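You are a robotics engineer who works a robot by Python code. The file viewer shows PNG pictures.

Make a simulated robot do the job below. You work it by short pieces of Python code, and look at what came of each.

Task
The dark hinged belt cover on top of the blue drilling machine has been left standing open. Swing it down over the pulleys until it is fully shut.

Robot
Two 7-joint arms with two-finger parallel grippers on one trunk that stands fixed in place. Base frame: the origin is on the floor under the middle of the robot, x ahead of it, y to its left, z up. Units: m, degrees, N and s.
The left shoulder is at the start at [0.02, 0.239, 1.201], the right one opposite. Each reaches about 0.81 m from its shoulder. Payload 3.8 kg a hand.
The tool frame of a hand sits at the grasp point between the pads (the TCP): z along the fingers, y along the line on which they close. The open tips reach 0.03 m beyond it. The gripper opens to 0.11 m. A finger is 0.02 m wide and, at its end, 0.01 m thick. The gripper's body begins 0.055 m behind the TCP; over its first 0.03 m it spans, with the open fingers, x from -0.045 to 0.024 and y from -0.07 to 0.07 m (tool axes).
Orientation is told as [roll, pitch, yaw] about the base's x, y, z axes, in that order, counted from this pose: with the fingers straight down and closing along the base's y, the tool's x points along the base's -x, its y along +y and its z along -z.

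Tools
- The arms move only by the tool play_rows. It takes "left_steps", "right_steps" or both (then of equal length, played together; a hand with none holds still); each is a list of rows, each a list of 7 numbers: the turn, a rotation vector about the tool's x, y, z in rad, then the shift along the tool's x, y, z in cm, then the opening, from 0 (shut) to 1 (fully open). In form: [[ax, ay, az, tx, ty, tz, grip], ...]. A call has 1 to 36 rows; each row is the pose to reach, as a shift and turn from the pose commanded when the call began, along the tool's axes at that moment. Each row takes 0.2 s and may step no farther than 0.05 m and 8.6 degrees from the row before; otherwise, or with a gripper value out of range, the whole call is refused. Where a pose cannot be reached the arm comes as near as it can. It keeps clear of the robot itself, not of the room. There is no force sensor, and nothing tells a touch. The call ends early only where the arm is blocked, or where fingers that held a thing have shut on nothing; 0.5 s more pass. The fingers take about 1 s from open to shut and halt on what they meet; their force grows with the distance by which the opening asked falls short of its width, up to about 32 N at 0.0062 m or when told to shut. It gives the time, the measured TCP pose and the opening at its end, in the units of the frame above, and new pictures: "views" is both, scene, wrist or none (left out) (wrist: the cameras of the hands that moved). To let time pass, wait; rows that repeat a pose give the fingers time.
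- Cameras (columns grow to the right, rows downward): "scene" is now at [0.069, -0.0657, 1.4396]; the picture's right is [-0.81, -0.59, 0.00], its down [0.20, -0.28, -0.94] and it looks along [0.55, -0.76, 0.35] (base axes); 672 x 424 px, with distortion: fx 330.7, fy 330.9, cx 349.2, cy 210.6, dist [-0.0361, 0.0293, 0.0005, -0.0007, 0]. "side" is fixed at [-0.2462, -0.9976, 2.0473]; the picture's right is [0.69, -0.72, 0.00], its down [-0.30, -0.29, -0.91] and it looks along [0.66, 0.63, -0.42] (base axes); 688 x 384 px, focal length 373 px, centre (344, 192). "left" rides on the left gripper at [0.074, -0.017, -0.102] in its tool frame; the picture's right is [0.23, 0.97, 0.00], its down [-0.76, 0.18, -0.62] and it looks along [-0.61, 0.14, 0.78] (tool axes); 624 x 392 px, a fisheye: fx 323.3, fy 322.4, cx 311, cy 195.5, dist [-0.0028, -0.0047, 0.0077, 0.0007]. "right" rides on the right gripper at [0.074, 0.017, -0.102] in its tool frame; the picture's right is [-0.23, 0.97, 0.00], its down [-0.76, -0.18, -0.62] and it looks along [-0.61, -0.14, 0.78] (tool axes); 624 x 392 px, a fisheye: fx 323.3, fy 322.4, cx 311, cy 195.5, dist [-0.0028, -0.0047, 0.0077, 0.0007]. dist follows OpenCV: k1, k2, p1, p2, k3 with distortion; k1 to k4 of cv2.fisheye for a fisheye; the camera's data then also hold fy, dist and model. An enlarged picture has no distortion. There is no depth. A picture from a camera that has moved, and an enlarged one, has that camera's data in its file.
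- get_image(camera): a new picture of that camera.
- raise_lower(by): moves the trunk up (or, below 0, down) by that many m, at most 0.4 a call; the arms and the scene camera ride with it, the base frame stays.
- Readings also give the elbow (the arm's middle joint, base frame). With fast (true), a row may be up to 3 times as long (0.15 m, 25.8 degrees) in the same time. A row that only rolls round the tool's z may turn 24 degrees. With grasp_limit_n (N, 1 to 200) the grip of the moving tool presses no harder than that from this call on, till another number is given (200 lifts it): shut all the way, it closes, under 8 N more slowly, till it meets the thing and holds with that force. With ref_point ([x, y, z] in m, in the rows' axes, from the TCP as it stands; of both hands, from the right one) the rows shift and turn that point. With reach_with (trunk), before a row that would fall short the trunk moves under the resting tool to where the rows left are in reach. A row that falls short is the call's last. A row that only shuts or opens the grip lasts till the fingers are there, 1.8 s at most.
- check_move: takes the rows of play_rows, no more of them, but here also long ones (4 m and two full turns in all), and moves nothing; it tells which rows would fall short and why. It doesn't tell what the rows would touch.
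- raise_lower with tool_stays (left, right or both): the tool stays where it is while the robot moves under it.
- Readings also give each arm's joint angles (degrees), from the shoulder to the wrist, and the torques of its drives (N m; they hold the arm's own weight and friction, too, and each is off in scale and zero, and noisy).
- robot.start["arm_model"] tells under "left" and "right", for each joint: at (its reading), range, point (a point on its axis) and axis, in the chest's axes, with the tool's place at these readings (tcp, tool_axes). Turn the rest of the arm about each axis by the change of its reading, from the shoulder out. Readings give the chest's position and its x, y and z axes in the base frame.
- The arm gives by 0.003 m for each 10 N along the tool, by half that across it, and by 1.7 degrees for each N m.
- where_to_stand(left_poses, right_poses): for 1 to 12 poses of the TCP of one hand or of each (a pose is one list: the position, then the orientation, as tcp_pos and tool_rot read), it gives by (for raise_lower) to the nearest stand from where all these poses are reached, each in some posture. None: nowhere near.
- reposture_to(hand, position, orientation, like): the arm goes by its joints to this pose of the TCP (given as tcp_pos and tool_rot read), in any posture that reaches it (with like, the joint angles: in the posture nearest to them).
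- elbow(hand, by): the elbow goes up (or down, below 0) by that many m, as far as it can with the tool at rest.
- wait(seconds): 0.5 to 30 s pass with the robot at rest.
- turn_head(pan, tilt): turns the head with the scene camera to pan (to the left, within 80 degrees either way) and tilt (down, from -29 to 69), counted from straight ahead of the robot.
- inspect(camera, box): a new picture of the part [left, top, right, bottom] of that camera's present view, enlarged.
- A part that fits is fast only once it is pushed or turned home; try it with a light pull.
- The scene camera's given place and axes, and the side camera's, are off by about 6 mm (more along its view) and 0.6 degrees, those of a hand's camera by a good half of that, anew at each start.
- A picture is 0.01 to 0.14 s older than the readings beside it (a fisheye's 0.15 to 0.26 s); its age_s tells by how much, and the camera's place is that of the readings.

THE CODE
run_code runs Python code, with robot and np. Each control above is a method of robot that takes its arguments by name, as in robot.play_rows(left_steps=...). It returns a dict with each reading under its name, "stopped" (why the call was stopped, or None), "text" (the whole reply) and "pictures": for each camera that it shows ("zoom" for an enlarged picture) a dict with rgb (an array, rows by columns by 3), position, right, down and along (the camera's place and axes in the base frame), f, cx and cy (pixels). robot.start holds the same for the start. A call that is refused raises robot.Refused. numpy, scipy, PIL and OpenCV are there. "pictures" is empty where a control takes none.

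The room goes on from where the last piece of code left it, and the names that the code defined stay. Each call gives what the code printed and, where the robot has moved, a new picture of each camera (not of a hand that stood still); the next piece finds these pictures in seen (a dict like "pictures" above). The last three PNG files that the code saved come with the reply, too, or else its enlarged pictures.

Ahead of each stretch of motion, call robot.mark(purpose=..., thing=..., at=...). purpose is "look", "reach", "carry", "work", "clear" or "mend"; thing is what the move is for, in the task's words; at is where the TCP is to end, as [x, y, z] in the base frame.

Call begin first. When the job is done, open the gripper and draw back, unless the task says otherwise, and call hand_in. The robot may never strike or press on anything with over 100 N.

Request:
begin()

```text
The code runs in /workdir/runs/start0.
time_s: 0.0
left_tcp_pos: [0.3616, 0.2382, 1.4493]
left_tool_rot: [0.1, 0.0, 0.0]
left_grip_width: 0.1098
left_joint angles: [164.3, 22.4, -136.9, 64.9, -30.0, 115.2, -153.0]
left_joint torques: [9.4, -2.78, 3.16, -3.26, 0.04, -0.01, -0.13]
left_elbow: [0.1251, 0.3423, 1.489]
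right_tcp_pos: [0.1049, -0.4927, 1.398]
right_tool_rot: [-0.1, 0.0, -0.1]
right_grip_width: 0.1102
right_joint angles: [134.3, 1.4, 48.5, 93.0, 37.2, 115.1, 55.5]
right_joint torques: [6.75, -3.64, -4.34, -3.93, -0.02, 0.04, 0.01]
right_elbow: [0.2365, -0.2666, 1.4382]
trunk travel left (down, up): [-0.298, 0.272]
chest position: [0.0001, -0.0009, 1.2008]
chest axes: [[1.0, 0.0, 0.0], [0.0, 1.0, 0.0], [0.0, 0.0, 1.0]]
head pan, tilt: [-53.8, -20.2]
at 0 s; pictures: scene, right, left, side
```

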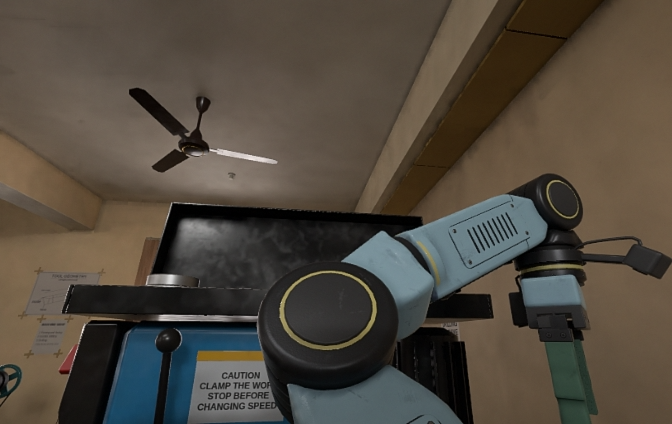

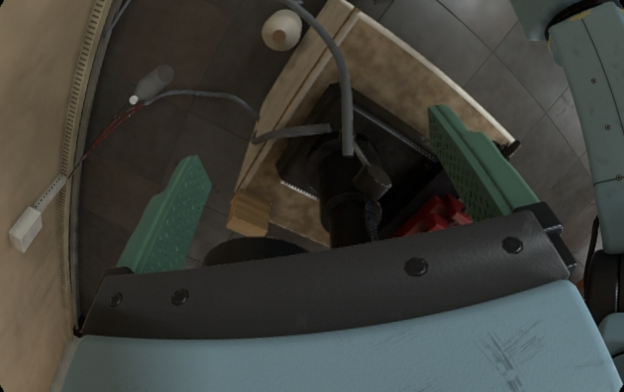

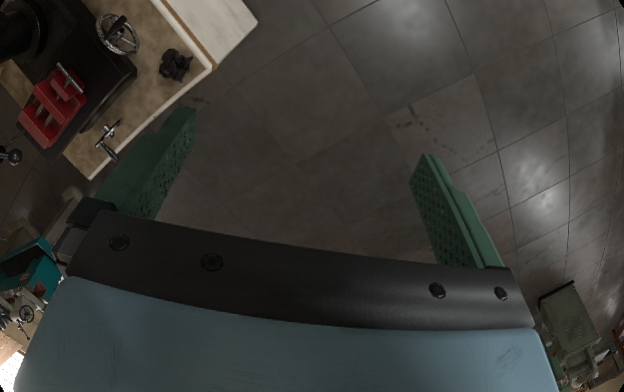

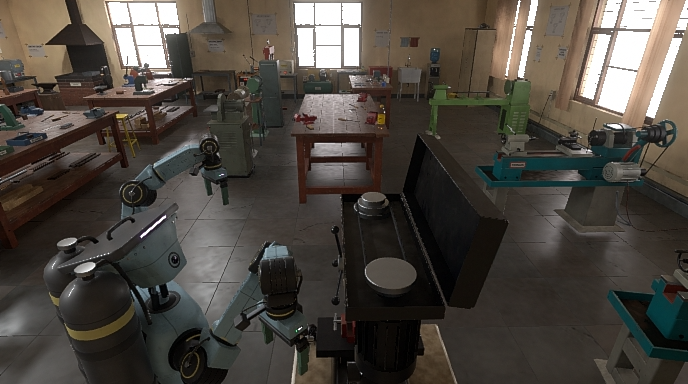

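```python
import json
from PIL import Image
print(robot.start['arm_model'])
print({k:(v if k!='pictures' else None) for k,v in robot.start.items() if k not in ('arm_model','text')})
for k,p in robot.start['pictures'].items():
    print(k,{a:b for a,b in p.items() if a!='rgb'})
z=robot.inspect(camera='side',box=[310,120,530,340])
zs=z['pictures']['zoom']
print({a:b for a,b in zs.items() if a!='rgb'}, zs['rgb'].shape)
Image.fromarray(zs['rgb']).save('side_zoom.png')
Image.fromarray(robot.start['pictures']['scene']['rgb']).resize((1344,848),Image.LANCZOS).save('scene.png')
```

```text
{'left': {'at': [164.28, 22.41, -136.85, 64.93, -30.04, 115.16, -152.98], 'range': [[-66.0, 170.0], [-23.0, 147.0], [-147.0, 147.0], [2.0, 144.0], [-164.0, 164.0], [-115.0, 115.0], [-172.0, 172.0]], 'point': [[0.02, 0.1698, 0.0], [0.02, 0.2388, 0.0], [0.0442, 0.2757, 0.0861], [0.1236, 0.343, 0.2885], [0.1974, 0.322, 0.3522], [0.3606, 0.2388, 0.4383], [0.3606, 0.2388, 0.3833]], 'axis': [[0.0, -1.0, 0.0], [-0.9626, 0.0, 0.2709], [-0.2504, -0.3813, -0.8899], [0.5829, 0.6745, -0.453], [-0.8062, 0.4111, -0.4254], [0.4542, 0.8909, 0.0], [-0.0002, 0.0001, 1.0]], 'slides': [False, False, False, False, False, False, False], 'tcp': [0.3606, 0.2388, 0.2483], 'tool_axes': [[-1.0, 0.0, -0.0002], [0.0, 1.0, -0.0001], [0.0002, -0.0001, -1.0]]}, 'right': {'at': [134.27, 1.35, 48.49, 93.03, 37.19, 115.06, 55.5], 'range': [[-66.0, 170.0], [-23.0, 147.0], [-147.0, 147.0], [2.0, 144.0], [-164.0, 164.0], [-115.0, 115.0], [-172.0, 172.0]], 'point': [[0.02, -0.1698, 0.0], [0.02, -0.2388, 0.0], [0.0892, -0.2411, 0.0675], [0.2367, -0.2686, 0.2387], [0.2083, -0.3415, 0.3004], [0.1046, -0.4926, 0.3864], [0.1046, -0.4926, 0.3314]], 'axis': [[0.0, -1.0, 0.0], [0.6981, 0.0, -0.716], [0.7158, -0.0236, 0.6979], [0.5115, -0.6626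, -0.5471], [-0.5125, -0.7463, 0.4247], [0.8244, -0.566, 0.0001], [-0.0006, -0.0011, -1.0]], 'slides': [False, False, False, False, False, False, False], 'tcp': [0.1045, -0.4928, 0.1964], 'tool_axes': [[-1.0, -0.0005, 0.0006], [-0.0005, 1.0, -0.0011], [-0.0006, -0.0011, -1.0]]}}
{'stopped': None, 'time_s': 0.0, 'left_tcp_pos': [0.3616, 0.2382, 1.4493], 'left_tool_rot': [0.1, 0.0, 0.0], 'left_grip_width': 0.1098, 'left_joint angles': [164.3, 22.4, -136.9, 64.9, -30.0, 115.2, -153.0], 'left_joint torques': [9.4, -2.78, 3.16, -3.26, 0.04, -0.01, -0.13], 'left_elbow': [0.1251, 0.3423, 1.489], 'right_tcp_pos': [0.1049, -0.4927, 1.398], 'right_tool_rot': [-0.1, 0.0, -0.1], 'right_grip_width': 0.1102, 'right_joint angles': [134.3, 1.4, 48.5, 93.0, 37.2, 115.1, 55.5], 'right_joint torques': [6.75, -3.64, -4.34, -3.93, -0.02, 0.04, 0.01], 'right_elbow': [0.2365, -0.2666, 1.4382], 'trunk travel left (down, up)': [-0.298, 0.272], 'chest position': [0.0001, -0.0009, 1.2008], 'chest axes': [[1.0, 0.0, 0.0], [0.0, 1.0, 0.0], [0.0, 0.0, 1.0]], 'head pan, tilt': [-53.8, -20.2], 'pictures': None}
scene {'position': array([ 0.069 , -0.0657,  1.4396]), 'right': array([-0.8068, -0.5908,  0.    ]), 'down': array([ 0.2039, -0.2785, -0.9385]), 'along': array([ 0.5545, -0.7572,  0.3452]), 'f': 330.7, 'cx': 349.2, 'cy': 210.6, 'fy': 330.9, 'dist': array([-0.0361,  0.0293,  0.0005, -0.0007,  0.    ]), 'model': 'radial', 'age_s': 0.083}
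right {'position': array([ 0.0304, -0.4747,  1.4982]), 'right': array([ 0.2267,  0.974 , -0.0016]), 'down': array([ 0.7624, -0.1764,  0.6226]), 'along': array([ 0.6062, -0.1423, -0.7825]), 'f': 323.3, 'cx': 311.0, 'cy': 195.5, 'fy': 322.4, 'dist': array([-0.0028, -0.0047,  0.0077,  0.0007]), 'model': 'fisheye', 'age_s': 0.241}
left {'position': array([0.2862, 0.2213, 1.5505]), 'right': array([-0.2277,  0.9737, -0.002 ]), 'down': array([0.7616, 0.1794, 0.6227]), 'along': array([ 0.6066,  0.1403, -0.7825]), 'f': 323.3, 'cx': 311.0, 'cy': 195.5, 'fy': 322.4, 'dist': array([-0.0028, -0.0047,  0.0077,  0.0007]), 'model': 'fisheye', 'age_s': 0.182}
side {'position': array([-0.2462, -0.9976,  2.0473]), 'right': array([ 0.6899, -0.7239,  0.    ]), 'down': array([-0.3023, -0.2881, -0.9086]), 'along': array([ 0.6578,  0.6269, -0.4176]), 'f': 373.3, 'cx': 344.0, 'cy': 192.0, 'age_s': 0.077}
{'position': array([-0.2462, -0.9976,  2.0473]), 'right': array([ 0.6899, -0.7239,  0.    ]), 'down': array([-0.3023, -0.2881, -0.9086]), 'along': array([ 0.6578,  0.6269, -0.4176]), 'f': 651.6, 'cx': 211.3, 'cy': 125.7, 'age_s': 0.077} (384, 688, 3)
at 0 s; pictures: side_zoom.png, scene.png
```

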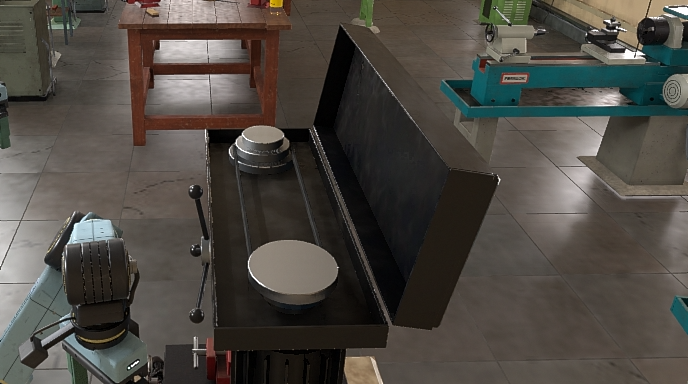

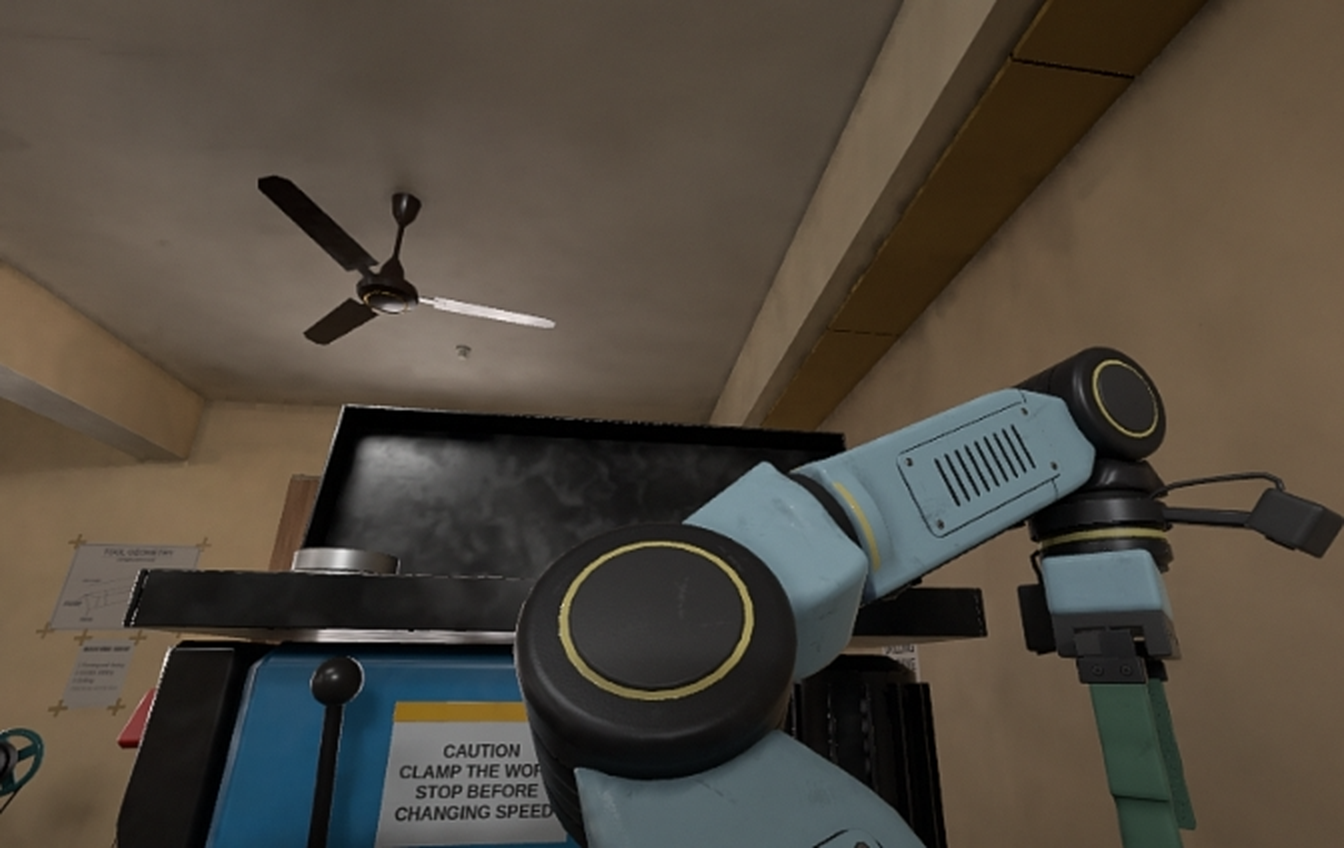

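```python
import cv2
from scipy.spatial.transform import Rotation as Rot
def ray(p,u,v):
    K=np.array([[p['f'],0,p['cx']],[0,p.get('fy',p['f']),p['cy']],[0,0,1.]])
    pt=np.array([[[u,v]]],float)
    if p.get('model')=='fisheye': n=cv2.fisheye.undistortPoints(pt,K,np.array(p['dist']))[0,0]
    elif p.get('dist') is not None: n=cv2.undistortPoints(pt,K,np.array(p['dist']))[0,0]
    else: n=[(u-p['cx'])/p['f'],(v-p['cy'])/p['f']]
    d=n[0]*np.array(p['right'])+n[1]*np.array(p['down'])+np.array(p['along'])
    return np.array(p['position']),d/np.linalg.norm(d)
def proj(p,X):
    X=np.atleast_2d(X)-np.array(p['position'])
    c=np.stack([X@p['right'],X@p['down'],X@p['along']],1)
    K=np.array([[p['f'],0,p['cx']],[0,p.get('fy',p['f']),p['cy']],[0,0,1.]])
    if p.get('model')=='fisheye': return cv2.fisheye.projectPoints(c[None],np.zeros(3),np.zeros(3),K,np.array(p['dist']))[0].reshape(-1,2)
    d=p.get('dist'); d=np.zeros(5) if d is None else np.array(d)
    return cv2.projectPoints(c,np.zeros(3),np.zeros(3),K,d)[0].reshape(-1,2)
def tri(rs):
    A=np.zeros((3,3));b=np.zeros(3)
    for o,d in rs:
        M=np.eye(3)-np.outer(d,d);A+=M;b+=M@o
    X=np.linalg.solve(A,b)
    return X,[float(np.linalg.norm(np.cross(X-o,d))) for o,d in rs]
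def save(p,name,s=2,g=0.6):
    a=(255*(p['rgb']/255.)**g).astype(np.uint8)
    im=Image.fromarray(a);im.resize((im.width*s,im.height*s),Image.LANCZOS).save(name)
def zoom(cam,box,name,s=2,g=0.6):
    p=robot.inspect(camera=cam,box=box)['pictures']['zoom'];save(p,name,s,g);return p
z1=zoom('side',[335,215,535,330],'z1.png')
z2=zoom('side',[325,120,495,215],'z2.png')
z3=zoom('scene',[40,190,280,340],'z3.png')
```

```text
at 0 s; pictures: z1.png, z2.png, z3.png
```

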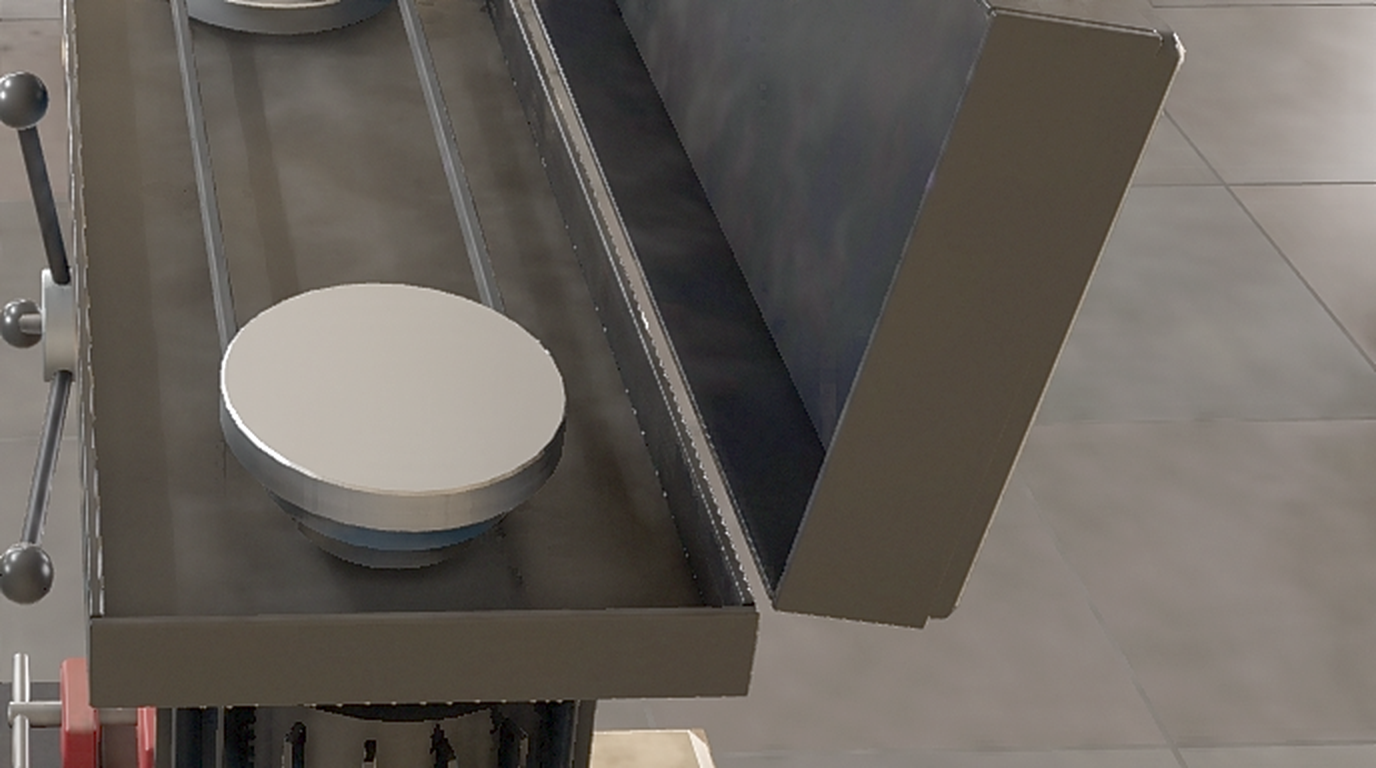

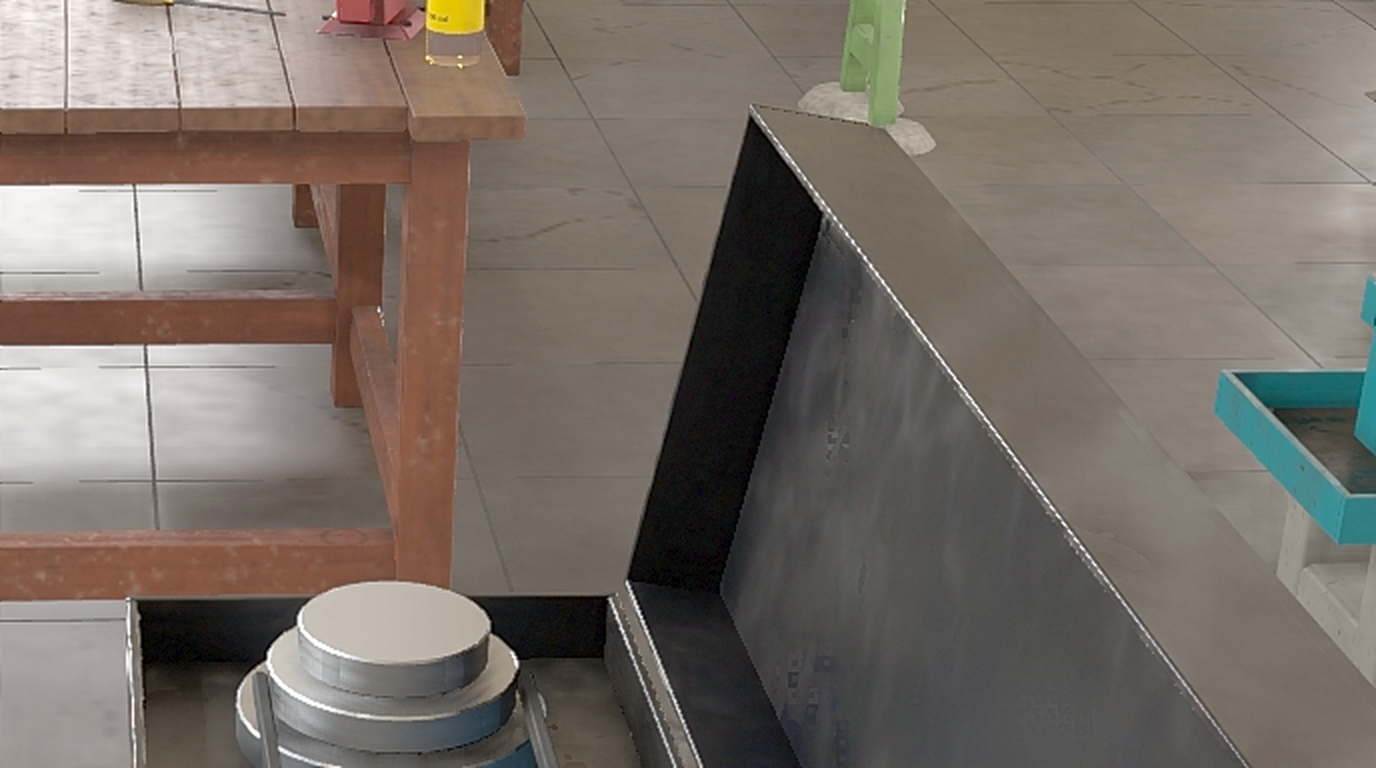

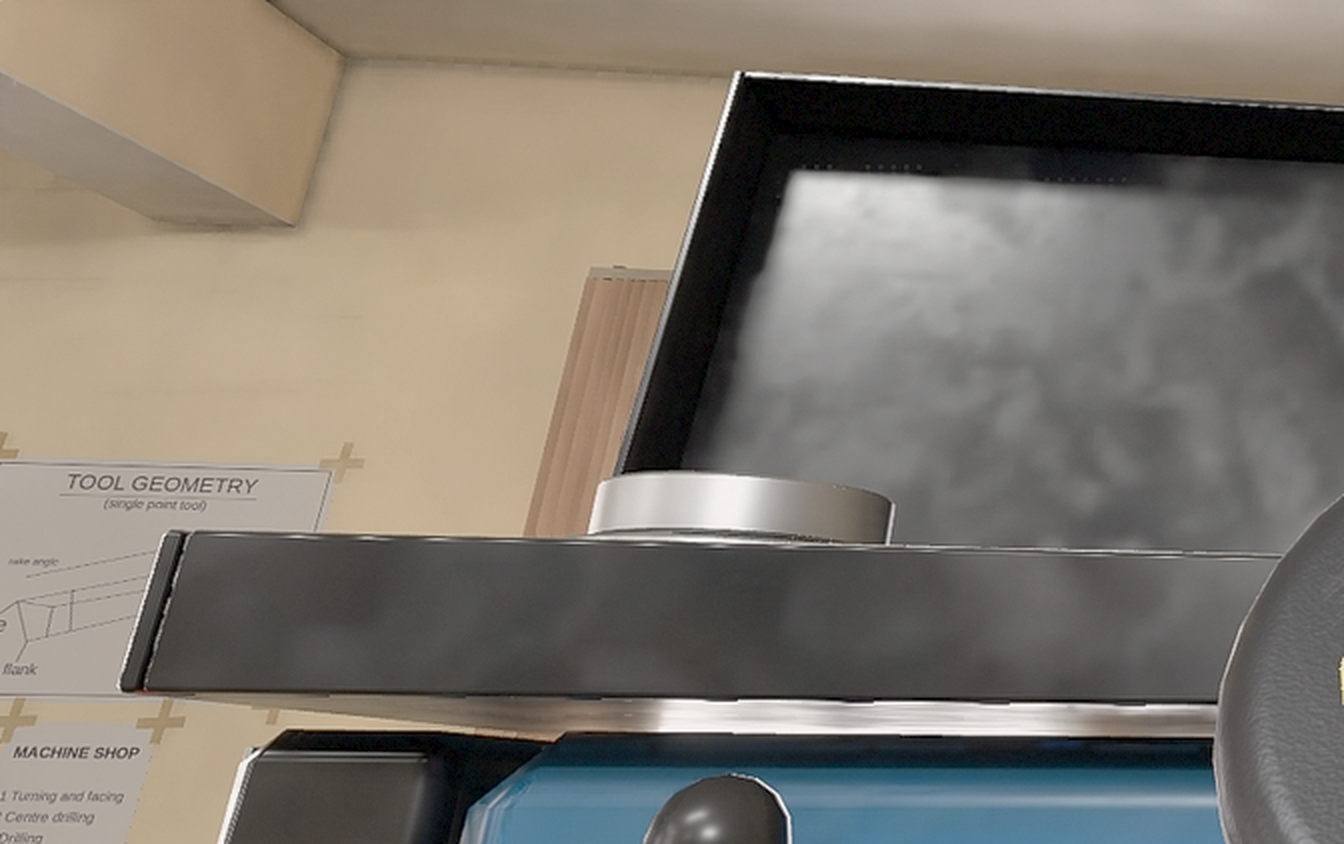

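```python
z4=zoom('scene',[300,190,540,340],'z4.png')
```

```text
at 0 s; pictures: z4.png
```

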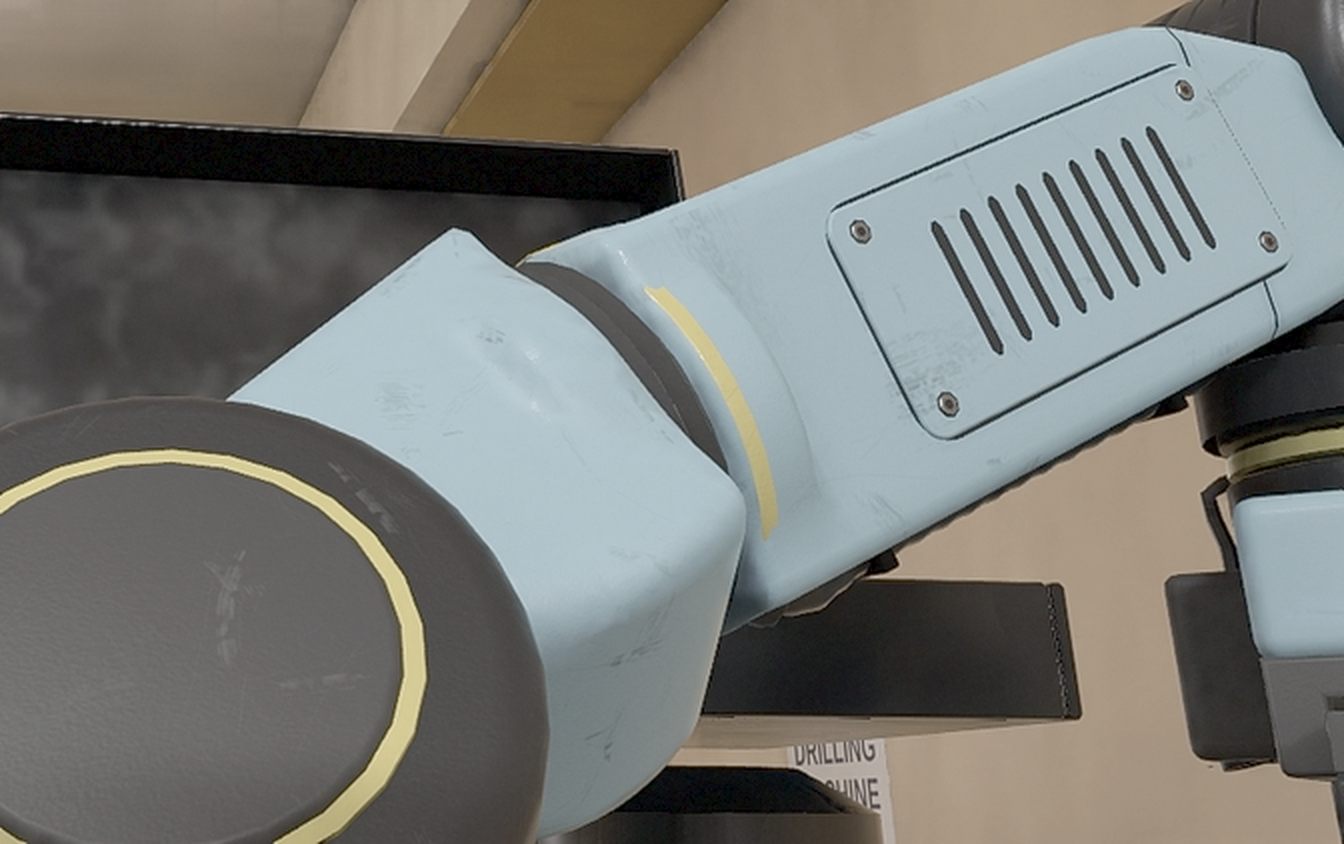

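```python
def r2(p,u,v,s=2): return ray(p,(u+.5)/s-.5,(v+.5)/s-.5)
P={}
for n,rs in dict(trayFL=[r2(z2,128,598),r2(z3,165,531)],trayFR=[r2(z1,90,620),r2(z4,1061,584)],trayFRb=[r2(z1,91,707),r2(z4,1082,718)],
   covL=[r2(z2,751,105),r2(z3,738,71)],covR=[r2(z1,993,11),r2(z4,678,150)]).items():
    X,e=tri(rs);P[n]=X;print(n,X.round(4),np.round(e,4))
def onz(r,z): o,d=r;return o+d*(z-o[2])/d[2]
zt=(P['trayFL'][2]+P['trayFR'][2])/2
for n,r in dict(trayBR=r2(z1,757,607),trayBL=r2(z2,614,596)).items():
    P[n]=onz(r,zt);print(n,P[n].round(4))
a=P['trayFL']-P['trayFR'];print(a,np.linalg.norm(a),np.degrees(np.arctan2(a[1],a[0])))
a2=P['covL']-P['covR'];print(a2,np.linalg.norm(a2),np.degrees(np.arctan2(a2[1],a2[0])))
b=P['trayBR']-P['trayFR'];print(b,np.linalg.norm(b),np.degrees(np.arctan2(b[1],b[0])))
A=(a+a2);A[2]=0;A/=np.linalg.norm(A);B=np.array([A[1],-A[0],0]);Z=np.array([0,0,1.])
def onpl(r,p0,n): o,d=r;return o+d*((p0-o)@n)/(d@n)
O=P['trayFR']
for n,uv in dict(FR=(90,620),BR=(757,607),BRb=(748,694),c0=(775,608),c1=(925,627),c2=(955,615),c3=(1184,45),c4=(1163,40),c5=(993,11)).items():
    X=onpl(r2(z1,*uv),O,A)-O;print(n,np.round([X@A,X@B,X@Z],4))
for n in P: X=P[n]-O;print(n,np.round([X@A,X@B,X@Z],4))
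```

```text
trayFL [ 0.5883 -0.1898  1.4994] [0.0067 0.0067]
trayFR [ 0.1959 -0.5783  1.4939] [0.0051 0.0051]
trayFRb [ 0.1953 -0.5793  1.4602] [0.0043 0.0043]
covL [ 0.7669 -0.3662  1.7099] [0.0098 0.0098]
covR [ 0.3709 -0.763   1.7066] [0.0098 0.0098]
trayBR [ 0.3505 -0.726   1.4967]
trayBL [ 0.7481 -0.3245  1.4967]
[0.39241989 0.38856705 0.00547756] 0.5522750472497325 44.717344902046364
[0.39607409 0.39684431 0.00325632] 0.5606876986899585 45.05565605535647
[ 0.15465368 -0.14764374  0.00273878] 0.2138315569355084 -43.671611804304504
FR [-0.      0.0015  0.0065]
BR [-0.      0.2117  0.0076]
BRb [-0.      0.2129 -0.0282]
c0 [0.     0.2175 0.007 ]
c1 [-0.      0.2664 -0.0016]
c2 [0.     0.2753 0.0031]
c3 [0.     0.3101 0.2087]
c4 [0.     0.3038 0.2104]
c5 [0.     0.2539 0.2202]
trayFL [0.5522 0.0016 0.0055]
trayFR [0. 0. 0.]
trayFRb [-0.0011  0.0003 -0.0337]
covL [0.5543 0.2527 0.2159]
covR [-0.0064  0.2544  0.2127]
trayBR [0.0054 0.2137 0.0027]
trayBL [0.5704 0.2098 0.0027]
at 0 s; pictures: none, as the robot has not moved
```

```python
R0=np.diag([-1.,1,-1])
def rpy2R(r): return Rot.from_euler('xyz',r,degrees=True).as_matrix()@R0
def R2rpy(R): return Rot.from_matrix(R@R0.T).as_euler('xyz',degrees=True)
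O=np.array([0.1959,-0.5783,1.497])
def W(a,b,z): return O+a*A+b*B+z*Z
def Rp(p):
    p=np.radians(p);z=B*np.cos(p)-Z*np.sin(p);x=-A
    return np.stack([x,np.cross(z,x),z],1)
H=np.array([0.214,0.002]);RR=0.216;TH=0.06
def cov(th,r,n):
    t=np.radians(th);return H+r*np.array([-np.cos(t),np.sin(t)])+n*np.array([np.sin(t),np.cos(t)])
def ax2(p):
    p=np.radians(p);return np.array([np.cos(p),-np.sin(p)]),np.array([np.sin(p),np.cos(p)])  # along fingers, towards upper finger
for a_ in (0.12,0.2):
  for p0 in (35,40,45,50):
    f,u=ax2(p0);c=cov(100,RR,TH)-0.015*f-0.045*u
    poses=[list(W(a_,*c))+list(R2rpy(Rp(p0)))]
    for th,p in ((70,45),(40,40),(10,30)):
        f,u=ax2(p);c=cov(th,RR,TH/2)-0.0*f
        poses.append(list(W(a_,*c))+list(R2rpy(Rp(p))))
    r=robot.where_to_stand(right_poses=[[float(x) for x in q] for q in poses]);print(a_,p0,r['text'])
print(np.round(poses,3))
```

```text
0.12 35 by: None
0.12 40 by: None
0.12 45 by: None
0.12 50 by: None
0.2 35 by: None
0.2 40 by: None
0.2 45 by: None
0.2 50 by: None
[[  0.526  -0.626   1.684 -40.      0.     44.888]
 [  0.456  -0.556   1.712 -45.      0.     44.888]
 [  0.385  -0.485   1.661 -50.      0.     44.888]
 [  0.342  -0.442   1.566 -60.      0.     44.888]]
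at 0 s; pictures: scene, side
```

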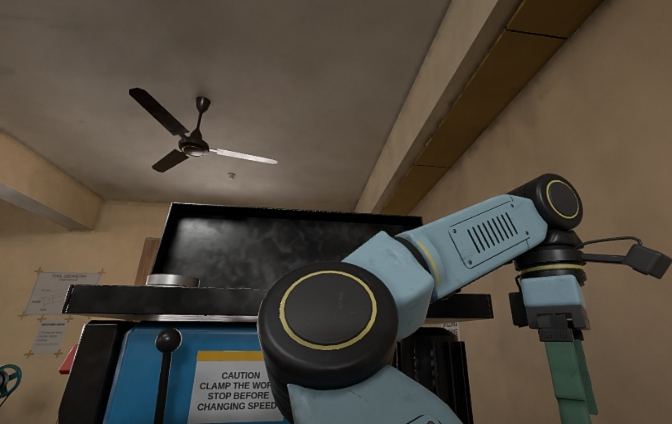

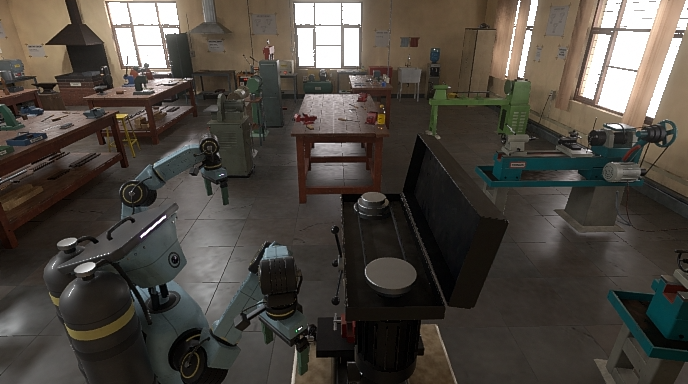

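```python
from scipy.optimize import least_squares
M=robot.start['arm_model']['right']
lo,hi=np.array(M['range']).T
def fk(q,chest):
    R=np.eye(3);t=np.zeros(3);pts=[]
    for i in range(7):
        p=np.array(M['point'][i]);ax=np.array(M['axis'][i]);ax=ax/np.linalg.norm(ax)
        pts.append(R@p+t+chest)
        Ri=Rot.from_rotvec(ax*np.radians(q[i]-M['at'][i])).as_matrix()
        t=R@(p-Ri@p)+t;R=R@Ri
    return R@np.array(M['tcp'])+t+chest,R@np.array(M['tool_axes']).T,np.array(pts)
def ik(X,R,q0,chest,w=1e-3):
    def f(q):
        x,r,_=fk(q,chest)
        return np.r_[(x-X)*100,Rot.from_matrix(r@R.T).as_rotvec()*20,w*(q-q0)]
    s=least_squares(f,np.clip(q0,lo+1.01,hi-1.01),bounds=(lo+1,hi-1));return s.x,np.linalg.norm(s.fun[:6])
def mf(X): X=np.array(X)-O;return np.stack([X@A,X@B,X@Z],-1)
q0=np.array(robot.start['right_joint angles'])
for q in poses:
    print(np.round(q,3),robot.where_to_stand(right_poses=[[float(x) for x in q]])['text'])
    qq,e=ik(np.array(q[:3]),rpy2R(q[3:]),q0,np.array([0,0,1.47]));print(qq.round(0),round(e,3),mf(fk(qq,np.array([0,0,1.47]))[2][[1,3,5]]).round(3).tolist())
```

```text
[  0.526  -0.626   1.684 -40.      0.     44.888] by: None
[130.  23.  80.  11.  72.  83.  92.] 0.442 [[0.115, -0.365, -0.027], [0.159, -0.103, 0.158], [0.199, 0.14, 0.329]]
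[  0.456  -0.556   1.712 -45.      0.     44.888] by: None
[127.  -6.  71.  65.  81.  82.  65.] 0.0 [[0.115, -0.365, -0.027], [0.296, -0.19, 0.176], [0.2, 0.034, 0.35]]
[  0.385  -0.485   1.661 -50.      0.     44.888] by: 0.2
[113. -22.  56. 103.  92.  88.  47.] 0.0 [[0.115, -0.365, -0.027], [0.38, -0.239, 0.11], [0.2, -0.078, 0.286]]
[  0.342  -0.442   1.566 -60.      0.     44.888] by: 0.1
[ 82. -22.  34. 135. 112. 101.  40.] 0.0 [[0.115, -0.365, -0.027], [0.406, -0.223, -0.043], [0.2, -0.158, 0.164]]
at 0 s; pictures: scene, side
```

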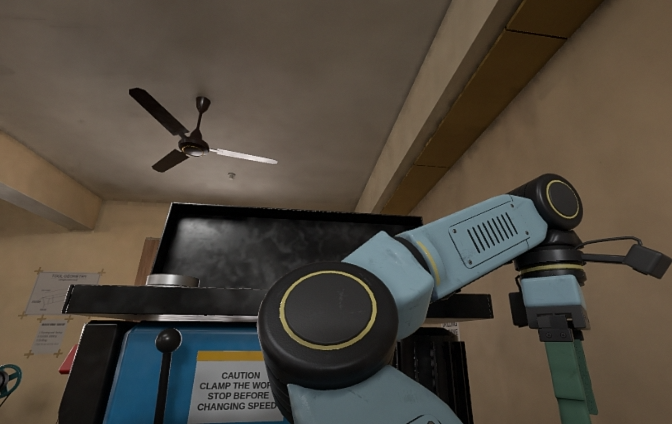

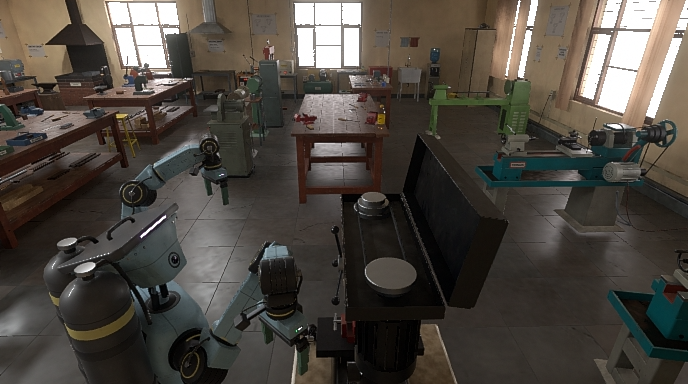

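```python
robot.mark(purpose='reach',thing='belt cover',at=[0.105,-0.493,1.668])
r=robot.raise_lower(by=0.27);print(r['text'])
robot.mark(purpose='look',thing='belt cover',at=r['right_tcp_pos'])
r=robot.turn_head(pan=-54,tilt=12);print(r['text'])
cur=r
```

```text
time_s: 3.8
left_tcp_pos: [0.3602, 0.2396, 1.7185]
left_tool_rot: [0.1, 0.0, 0.0]
left_grip_width: 0.1098
left_joint angles: [164.3, 22.4, -136.8, 65.0, -30.1, 115.1, -152.9]
left_joint torques: [9.08, -3.16, 3.39, -3.37, 0.06, 0.06, -0.16]
left_elbow: [0.1245, 0.3429, 1.76]
right_tcp_pos: [0.1035, -0.4936, 1.6668]
right_tool_rot: [-0.1, 0.1, 0.0]
right_grip_width: 0.1102
right_joint angles: [134.3, 1.3, 48.6, 93.1, 37.1, 115.0, 55.6]
right_joint torques: [7.15, -3.3, -4.65, -4.18, -0.09, 0.11, 0.06]
right_elbow: [0.2348, -0.2693, 1.7076]
trunk travel left (down, up): [-0.568, 0.002]
chest position: [-0.0013, 0.0, 1.4703]
chest axes: [[1.0, 0.0, 0.0], [0.0, 1.0, 0.0001], [0.0, -0.0001, 1.0]]
head pan, tilt: [-53.8, -20.2]
time_s: 5.1
left_tcp_pos: [0.3602, 0.2397, 1.7189]
left_tool_rot: [0.1, 0.0, 0.0]
left_grip_width: 0.1098
left_joint angles: [164.2, 22.4, -136.8, 64.8, -30.1, 115.2, -153.0]
left_joint torques: [9.5, -3.1, 3.27, -3.3, 0.01, 0.02, -0.1]
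left_elbow: [0.1245, 0.3429, 1.76]
right_tcp_pos: [0.1042, -0.4934, 1.6678]
right_tool_rot: [-0.1, 0.0, -0.1]
right_grip_width: 0.1102
right_joint angles: [134.4, 1.3, 48.6, 93.0, 37.1, 115.0, 55.6]
right_joint torques: [6.68, -3.56, -4.4, -4.06, 0.01, 0.04, -0.01]
right_elbow: [0.2373, -0.2677, 1.7107]
trunk travel left (down, up): [-0.568, 0.002]
chest position: [-0.0013, 0.0001, 1.4704]
chest axes: [[1.0, 0.0, 0.0], [0.0, 1.0, 0.0], [0.0, 0.0, 1.0]]
head pan, tilt: [-53.9, 12.0]
at 5 s; pictures: scene, right, left, side
```

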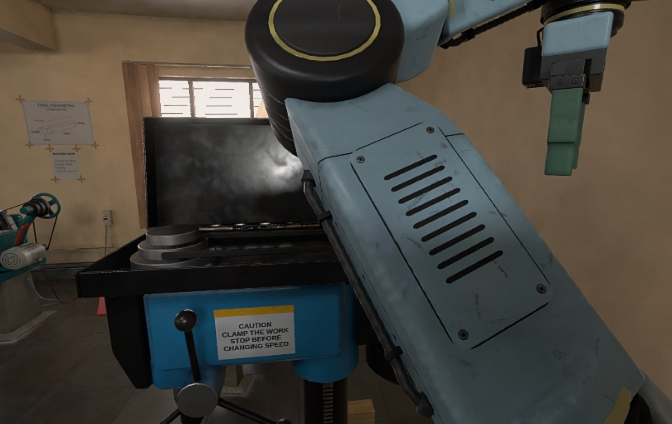

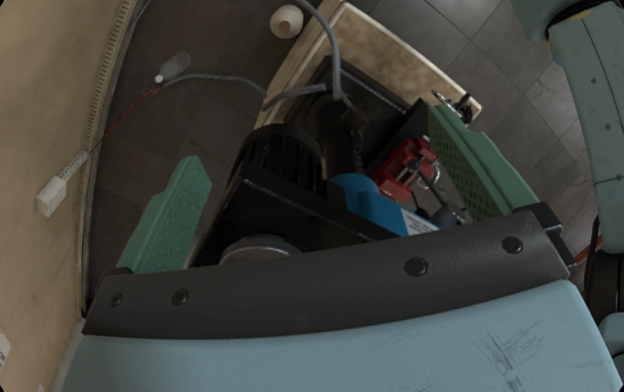

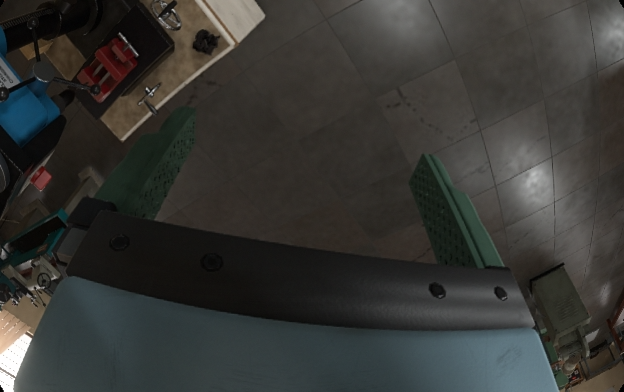

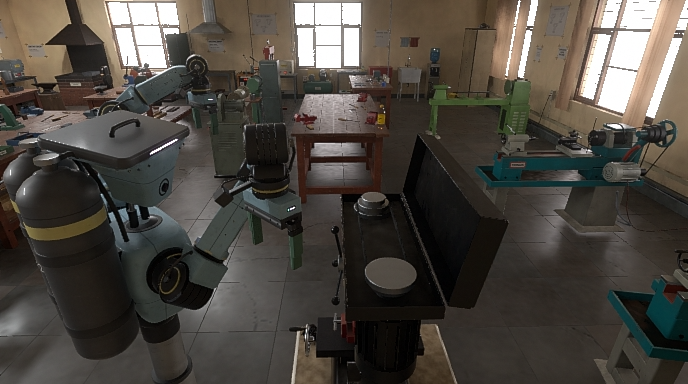

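```python
S1=dict(seen);cur1=cur
z5=zoom('scene',[60,100,330,310],'z5.png')
z6=zoom('side',[225,205,345,275],'z6.png')
z7=zoom('right',[150,90,480,290],'z7.png')
print({a:b for a,b in z5.items() if a!='rgb'})
```

```text
{'position': array([ 0.0792, -0.08  ,  1.6571]), 'right': array([-0.8083, -0.5888,  0.    ]), 'down': array([-0.122 ,  0.1675, -0.9783]), 'along': array([ 0.576 , -0.7907, -0.2073]), 'f': 660.0, 'cx': 646.1, 'cy': 222.6, 'age_s': 0.091}
at 5 s; pictures: z5.png, z6.png, z7.png
```

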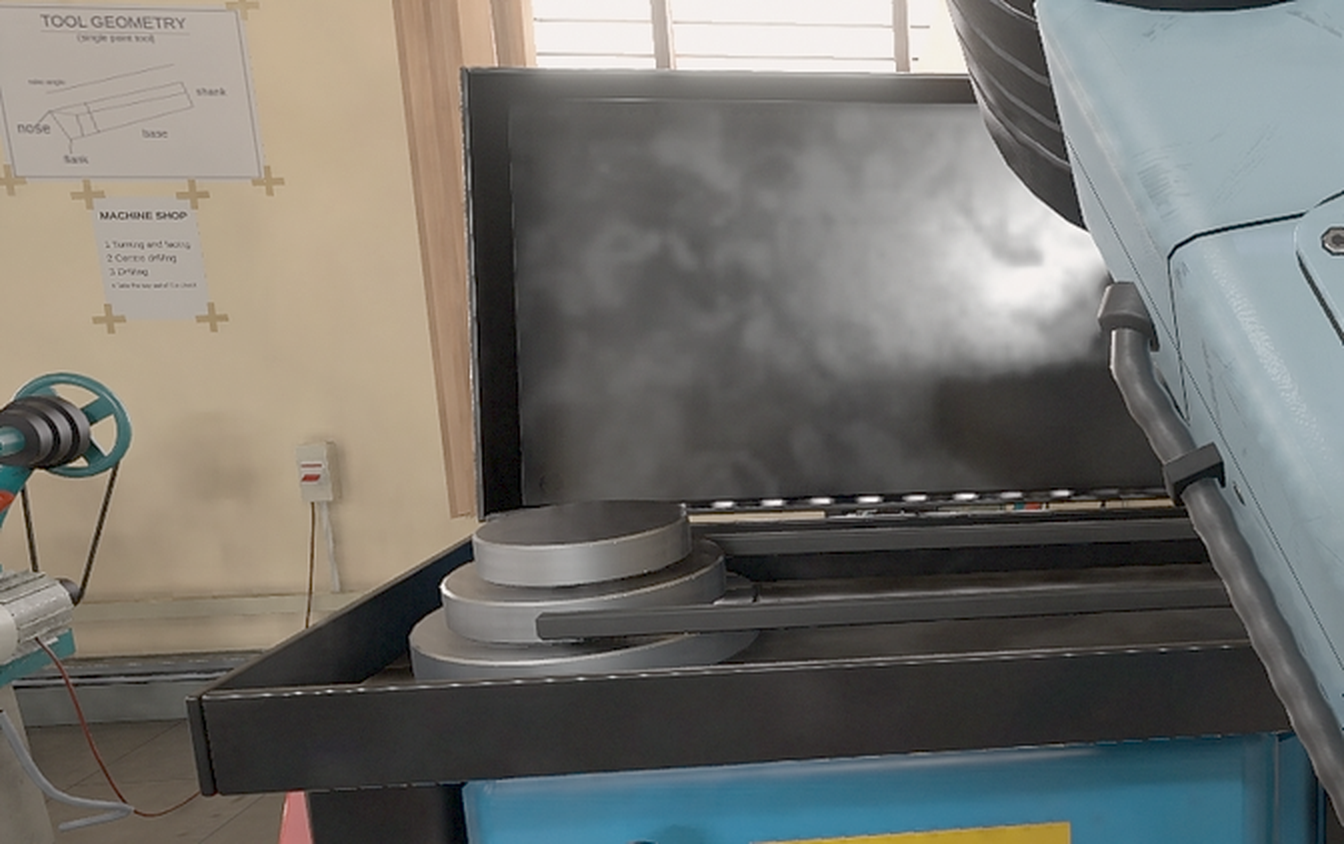

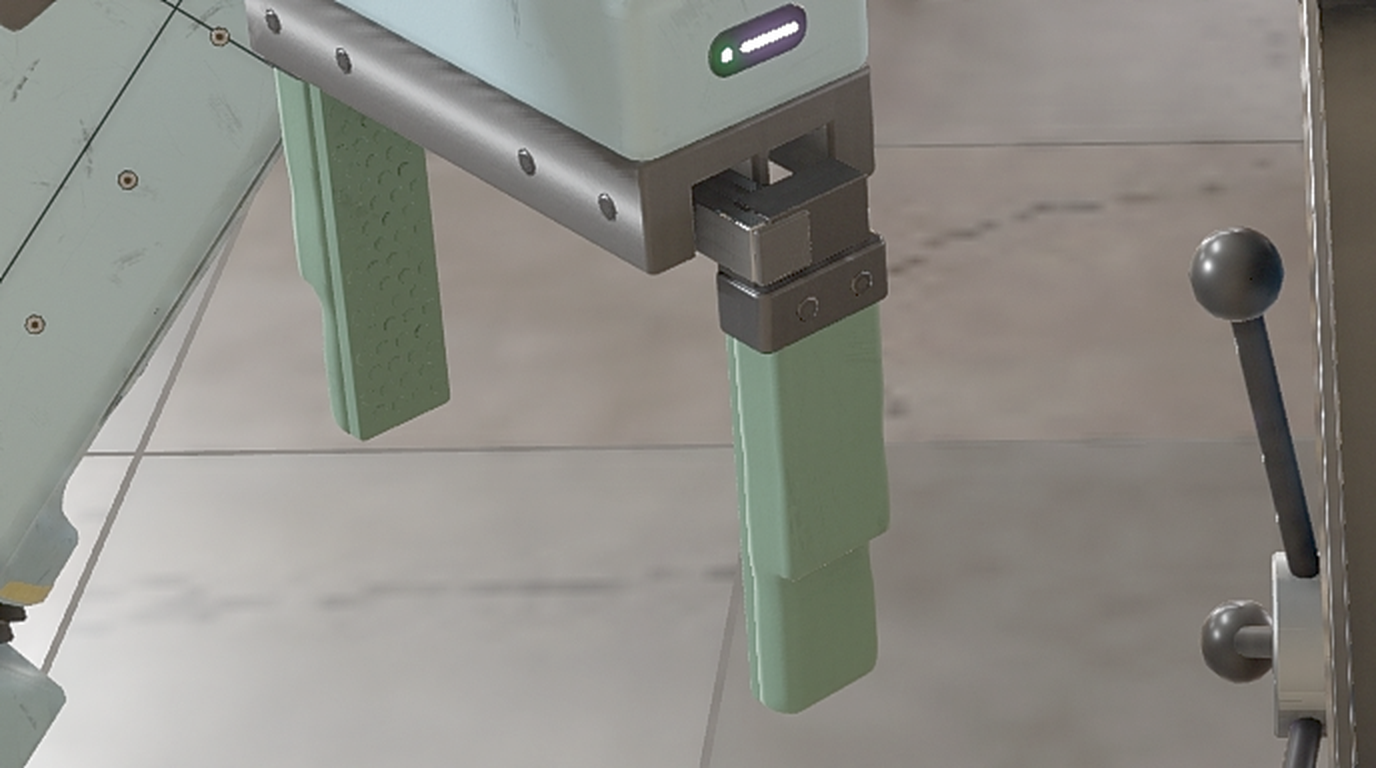

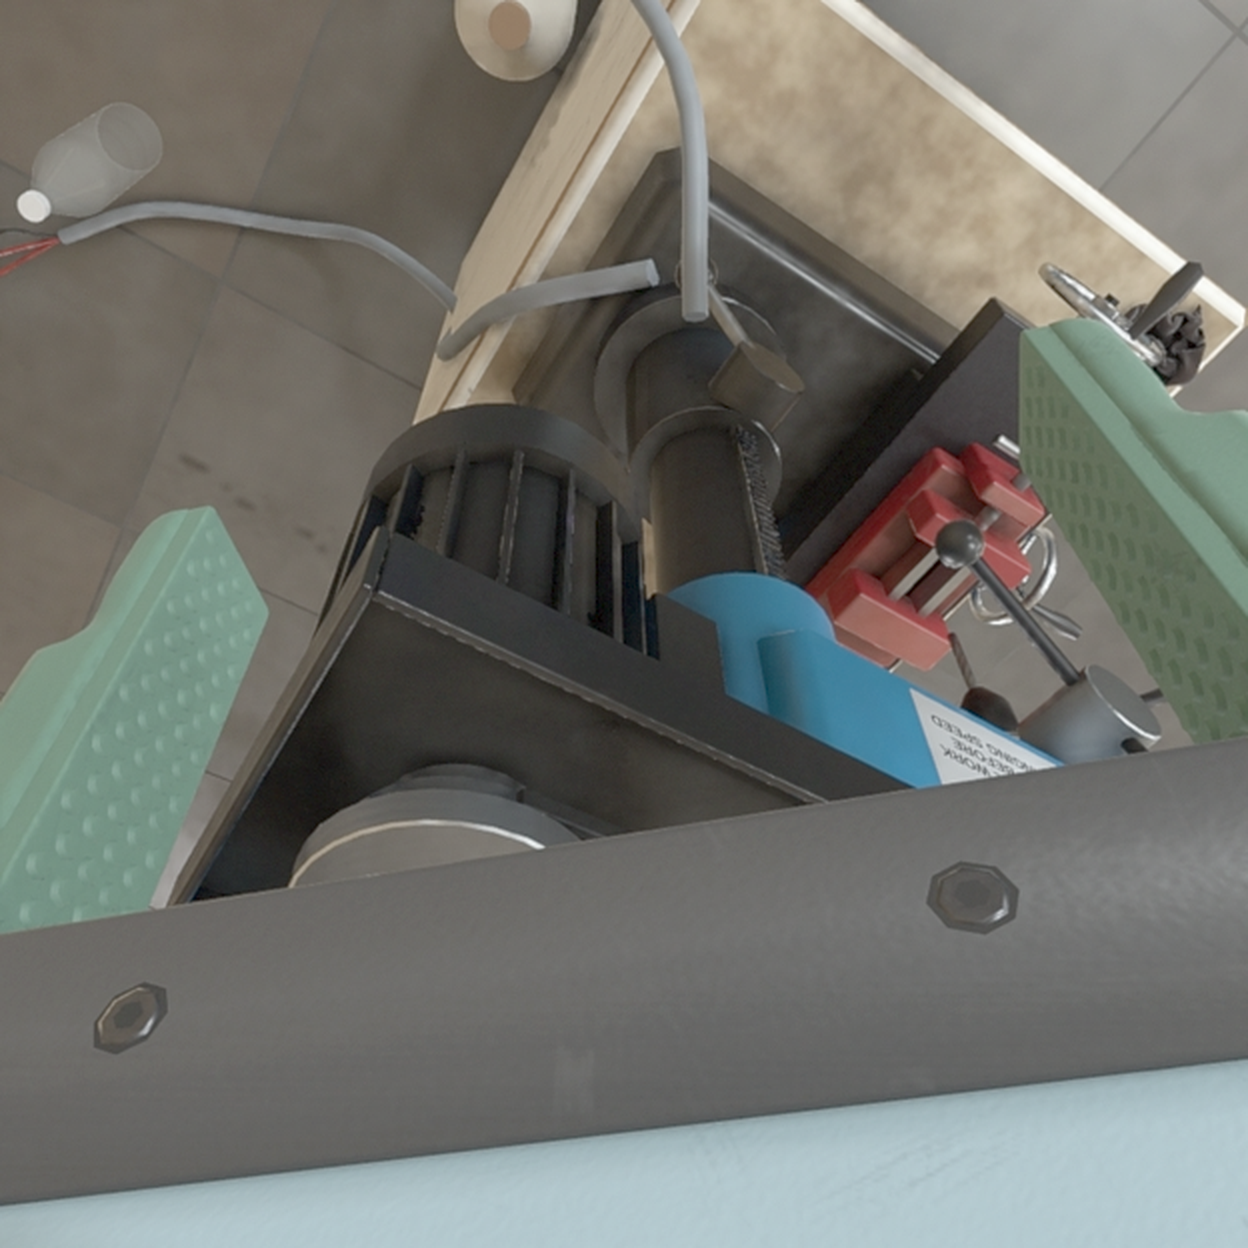

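```python
z8=zoom('scene',[500,110,630,190],'z8.png')
def pose(r): return np.array(r['right_tcp_pos']),rpy2R(r['right_tool_rot'])
def px(u,v,s=2): return np.array([(u+.5)/s-.5,(v+.5)/s-.5])
def corr(p,e):
    C=np.stack([p['right'],p['down'],p['along']],1)
    C2=C@Rot.from_rotvec(e[3:]).as_matrix()
    q=dict(p);q['position']=np.array(p['position'])+C@e[:3];q['right'],q['down'],q['along']=C2.T;return q
names=['ox','oy','oz','yaw','L','Wd','Ht','cb','cz','th','R','TH','fw','fl']
x0=np.array([0.196,-0.578,1.497,45,0.555,0.212,0.035,0.217,0.002,100,0.216,0.058,0.0105,0.03])
sg=np.array([1,1,1,50,1,1,1,1,1,50,1,1,0.002,0.001])
def mp(m,a,b,z):
    y=np.radians(m['yaw']);A_=np.array([np.cos(y),np.sin(y),0]);B_=np.array([A_[1],-A_[0],0])
    return np.array([m['ox'],m['oy'],m['oz']])+a*A_+b*B_+z*Z
def cp(m,a,r,n):
    t=np.radians(m['th']);return mp(m,a,m['cb']-r*np.cos(t)+n*np.sin(t),m['cz']+r*np.sin(t)+n*np.cos(t))
def fp(r,sx,sy):
    X,R=pose(r);w=r['right_grip_width']/2
    return lambda m:X+R@np.array([sx*m['fw'],sy*w,m['fl']])
FR=lambda m:mp(m,0,0,0);FRb=lambda m:mp(m,0,0,-m['Ht']);FL=lambda m:mp(m,m['L'],0,0);FLb=lambda m:mp(m,m['L'],0,-m['Ht'])
cL=lambda m:cp(m,m['L'],m['R'],0);cR=lambda m:cp(m,0,m['R'],0)
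obs=[('side',z1,px(89,621),FR),('side',z1,px(91,707),FRb),('side',z1,px(758,608),lambda m:mp(m,0,m['Wd'],0)),('side',z1,px(748,695),lambda m:mp(m,0,m['Wd'],-m['Ht'])),
('side',z1,px(775,609),lambda m:cp(m,0,0,0)),('side',z1,px(993,10),cR),('side',z1,px(1188,38),lambda m:cp(m,0,m['R'],m['TH'])),('side',z1,px(948,630),lambda m:cp(m,0,0,m['TH'])),
('side',z2,px(127,597),FL),('side',z2,px(751,104),cL),('side',z2,px(617,594),lambda m:mp(m,m['L'],m['Wd'],0)),
('scene',z3,px(165,531),FL),('scene',z3,px(119,690),FLb),('scene',z3,px(737,71),cL),('scene',z4,px(1061,584),FR),('scene',z4,px(1082,718),FRb),('scene',z4,px(678,150),cR),
('scene',z5,px(186,697),FL),('scene',z5,px(201,795),FLb),('scene',z5,px(460,67),cL),
('right',z7,px(366,586),FR),('right',z7,px(381,525),FRb),
('side',z6,px(360,442),fp(cur1,1,1)),('side',z6,px(451,400),fp(cur1,-1,1)),
('right',z7,px(212,504),fp(cur1,1,-1)),('right',z7,px(270,610),fp(cur1,-1,-1)),('right',z7,px(1021,330),fp(cur1,1,1)),('right',z7,px(1020,467),fp(cur1,-1,1))]
lobs=[]   # (cam,pic,px,pointfn1,pointfn2): pixel lies on the line
cams=['side','scene','right'];cs={'side':1,'scene':1,'right':0.6}
def fit(verbose=True):
    def un(x): return dict(zip(names,x[:len(names)])),{c:x[len(names)+6*i:len(names)+6*i+6] for i,c in enumerate(cams)}
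    def f(x,show=False):
        m,E=un(x);res=[(x[:len(names)]-x0)/sg]
        for c in cams: res.append(E[c]/(cs[c]*np.array([.004,.004,.007,.007,.007,.007])))
        for c,p,uv,fn in obs:
            q=corr(p,E[c]);o,d=ray(q,*uv);e=np.cross(fn(m)-o,d);res.append(e/0.0008)
            if show: print(c,uv.round(),round(np.linalg.norm(e)*1000,1),end='; ')
        for c,p,uv,f1,f2 in lobs:
            q=corr(p,E[c]);o,d=ray(q,*uv);n=np.cross(f2(m)-f1(m),d);e=(f1(m)-o)@n/np.linalg.norm(n);res.append([e/0.0008])
            if show: print('L',c,uv.round(),round(e*1000,1),end='; ')
        return np.concatenate(res)
    s=least_squares(f,np.r_[x0,np.zeros(18)],x_scale='jac');f(s.x,verbose)
    sd=np.sqrt(np.diag(np.linalg.inv(s.jac.T@s.jac)));m,E=un(s.x)
    print();print({k:(round(float(v),4),round(float(d),4)) for (k,v),d in zip(m.items(),sd)})
    for c in cams: print(c,(E[c][:3]*1000).round(1),np.degrees(E[c][3:]).round(2))
    return m,E
m,E=fit()
```

```text
side [ 44. 310.] 0.7; side [ 45. 353.] 0.4; side [379. 304.] 1.4; side [374. 347.] 0.1; side [387. 304.] 0.3; side [496.   5.] 0.4; side [594.  19.] 0.4; side [474. 315.] 0.3; side [ 63. 298.] 0.8; side [375.  52.] 1.2; side [308. 297.] 1.2; scene [ 82. 265.] 0.5; scene [ 59. 345.] 0.4; scene [368.  35.] 0.5; scene [530. 292.] 0.5; scene [541. 359.] 0.2; scene [339.  75.] 1.2; scene [ 93. 348.] 0.6; scene [100. 397.] 0.1; scene [230.  33.] 0.9; right [183. 293.] 0.4; right [190. 262.] 0.7; side [180. 221.] 0.3; side [225. 200.] 0.2; right [106. 252.] 0.3; right [135. 305.] 0.2; right [510. 165.] 0.1; right [510. 233.] 0.3; 
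{'ox': (0.1961, 0.0012), 'oy': (-0.5902, 0.001), 'oz': (1.5052, 0.0014), 'yaw': (45.0443, 0.13), 'L': (0.565, 0.004), 'Wd': (0.2083, 0.0015), 'Ht': (0.0336, 0.0006), 'cb': (0.2124, 0.0017), 'cz': (0.0012, 0.001), 'th': (99.6052, 0.2725), 'R': (0.2137, 0.0017), 'TH': (0.057, 0.0009), 'fw': (0.0098, 0.0004), 'fl': (0.0301, 0.0009)}
side [5.5 4.5 2. ] [ 0.2   0.1  -0.11]
scene [-0.2 -7.6  0.3] [ 0.67 -0.29 -0.07]
right [-2.   0.3  1.6] [-0.09  0.02 -0.02]
at 5 s; pictures: z8.png
```

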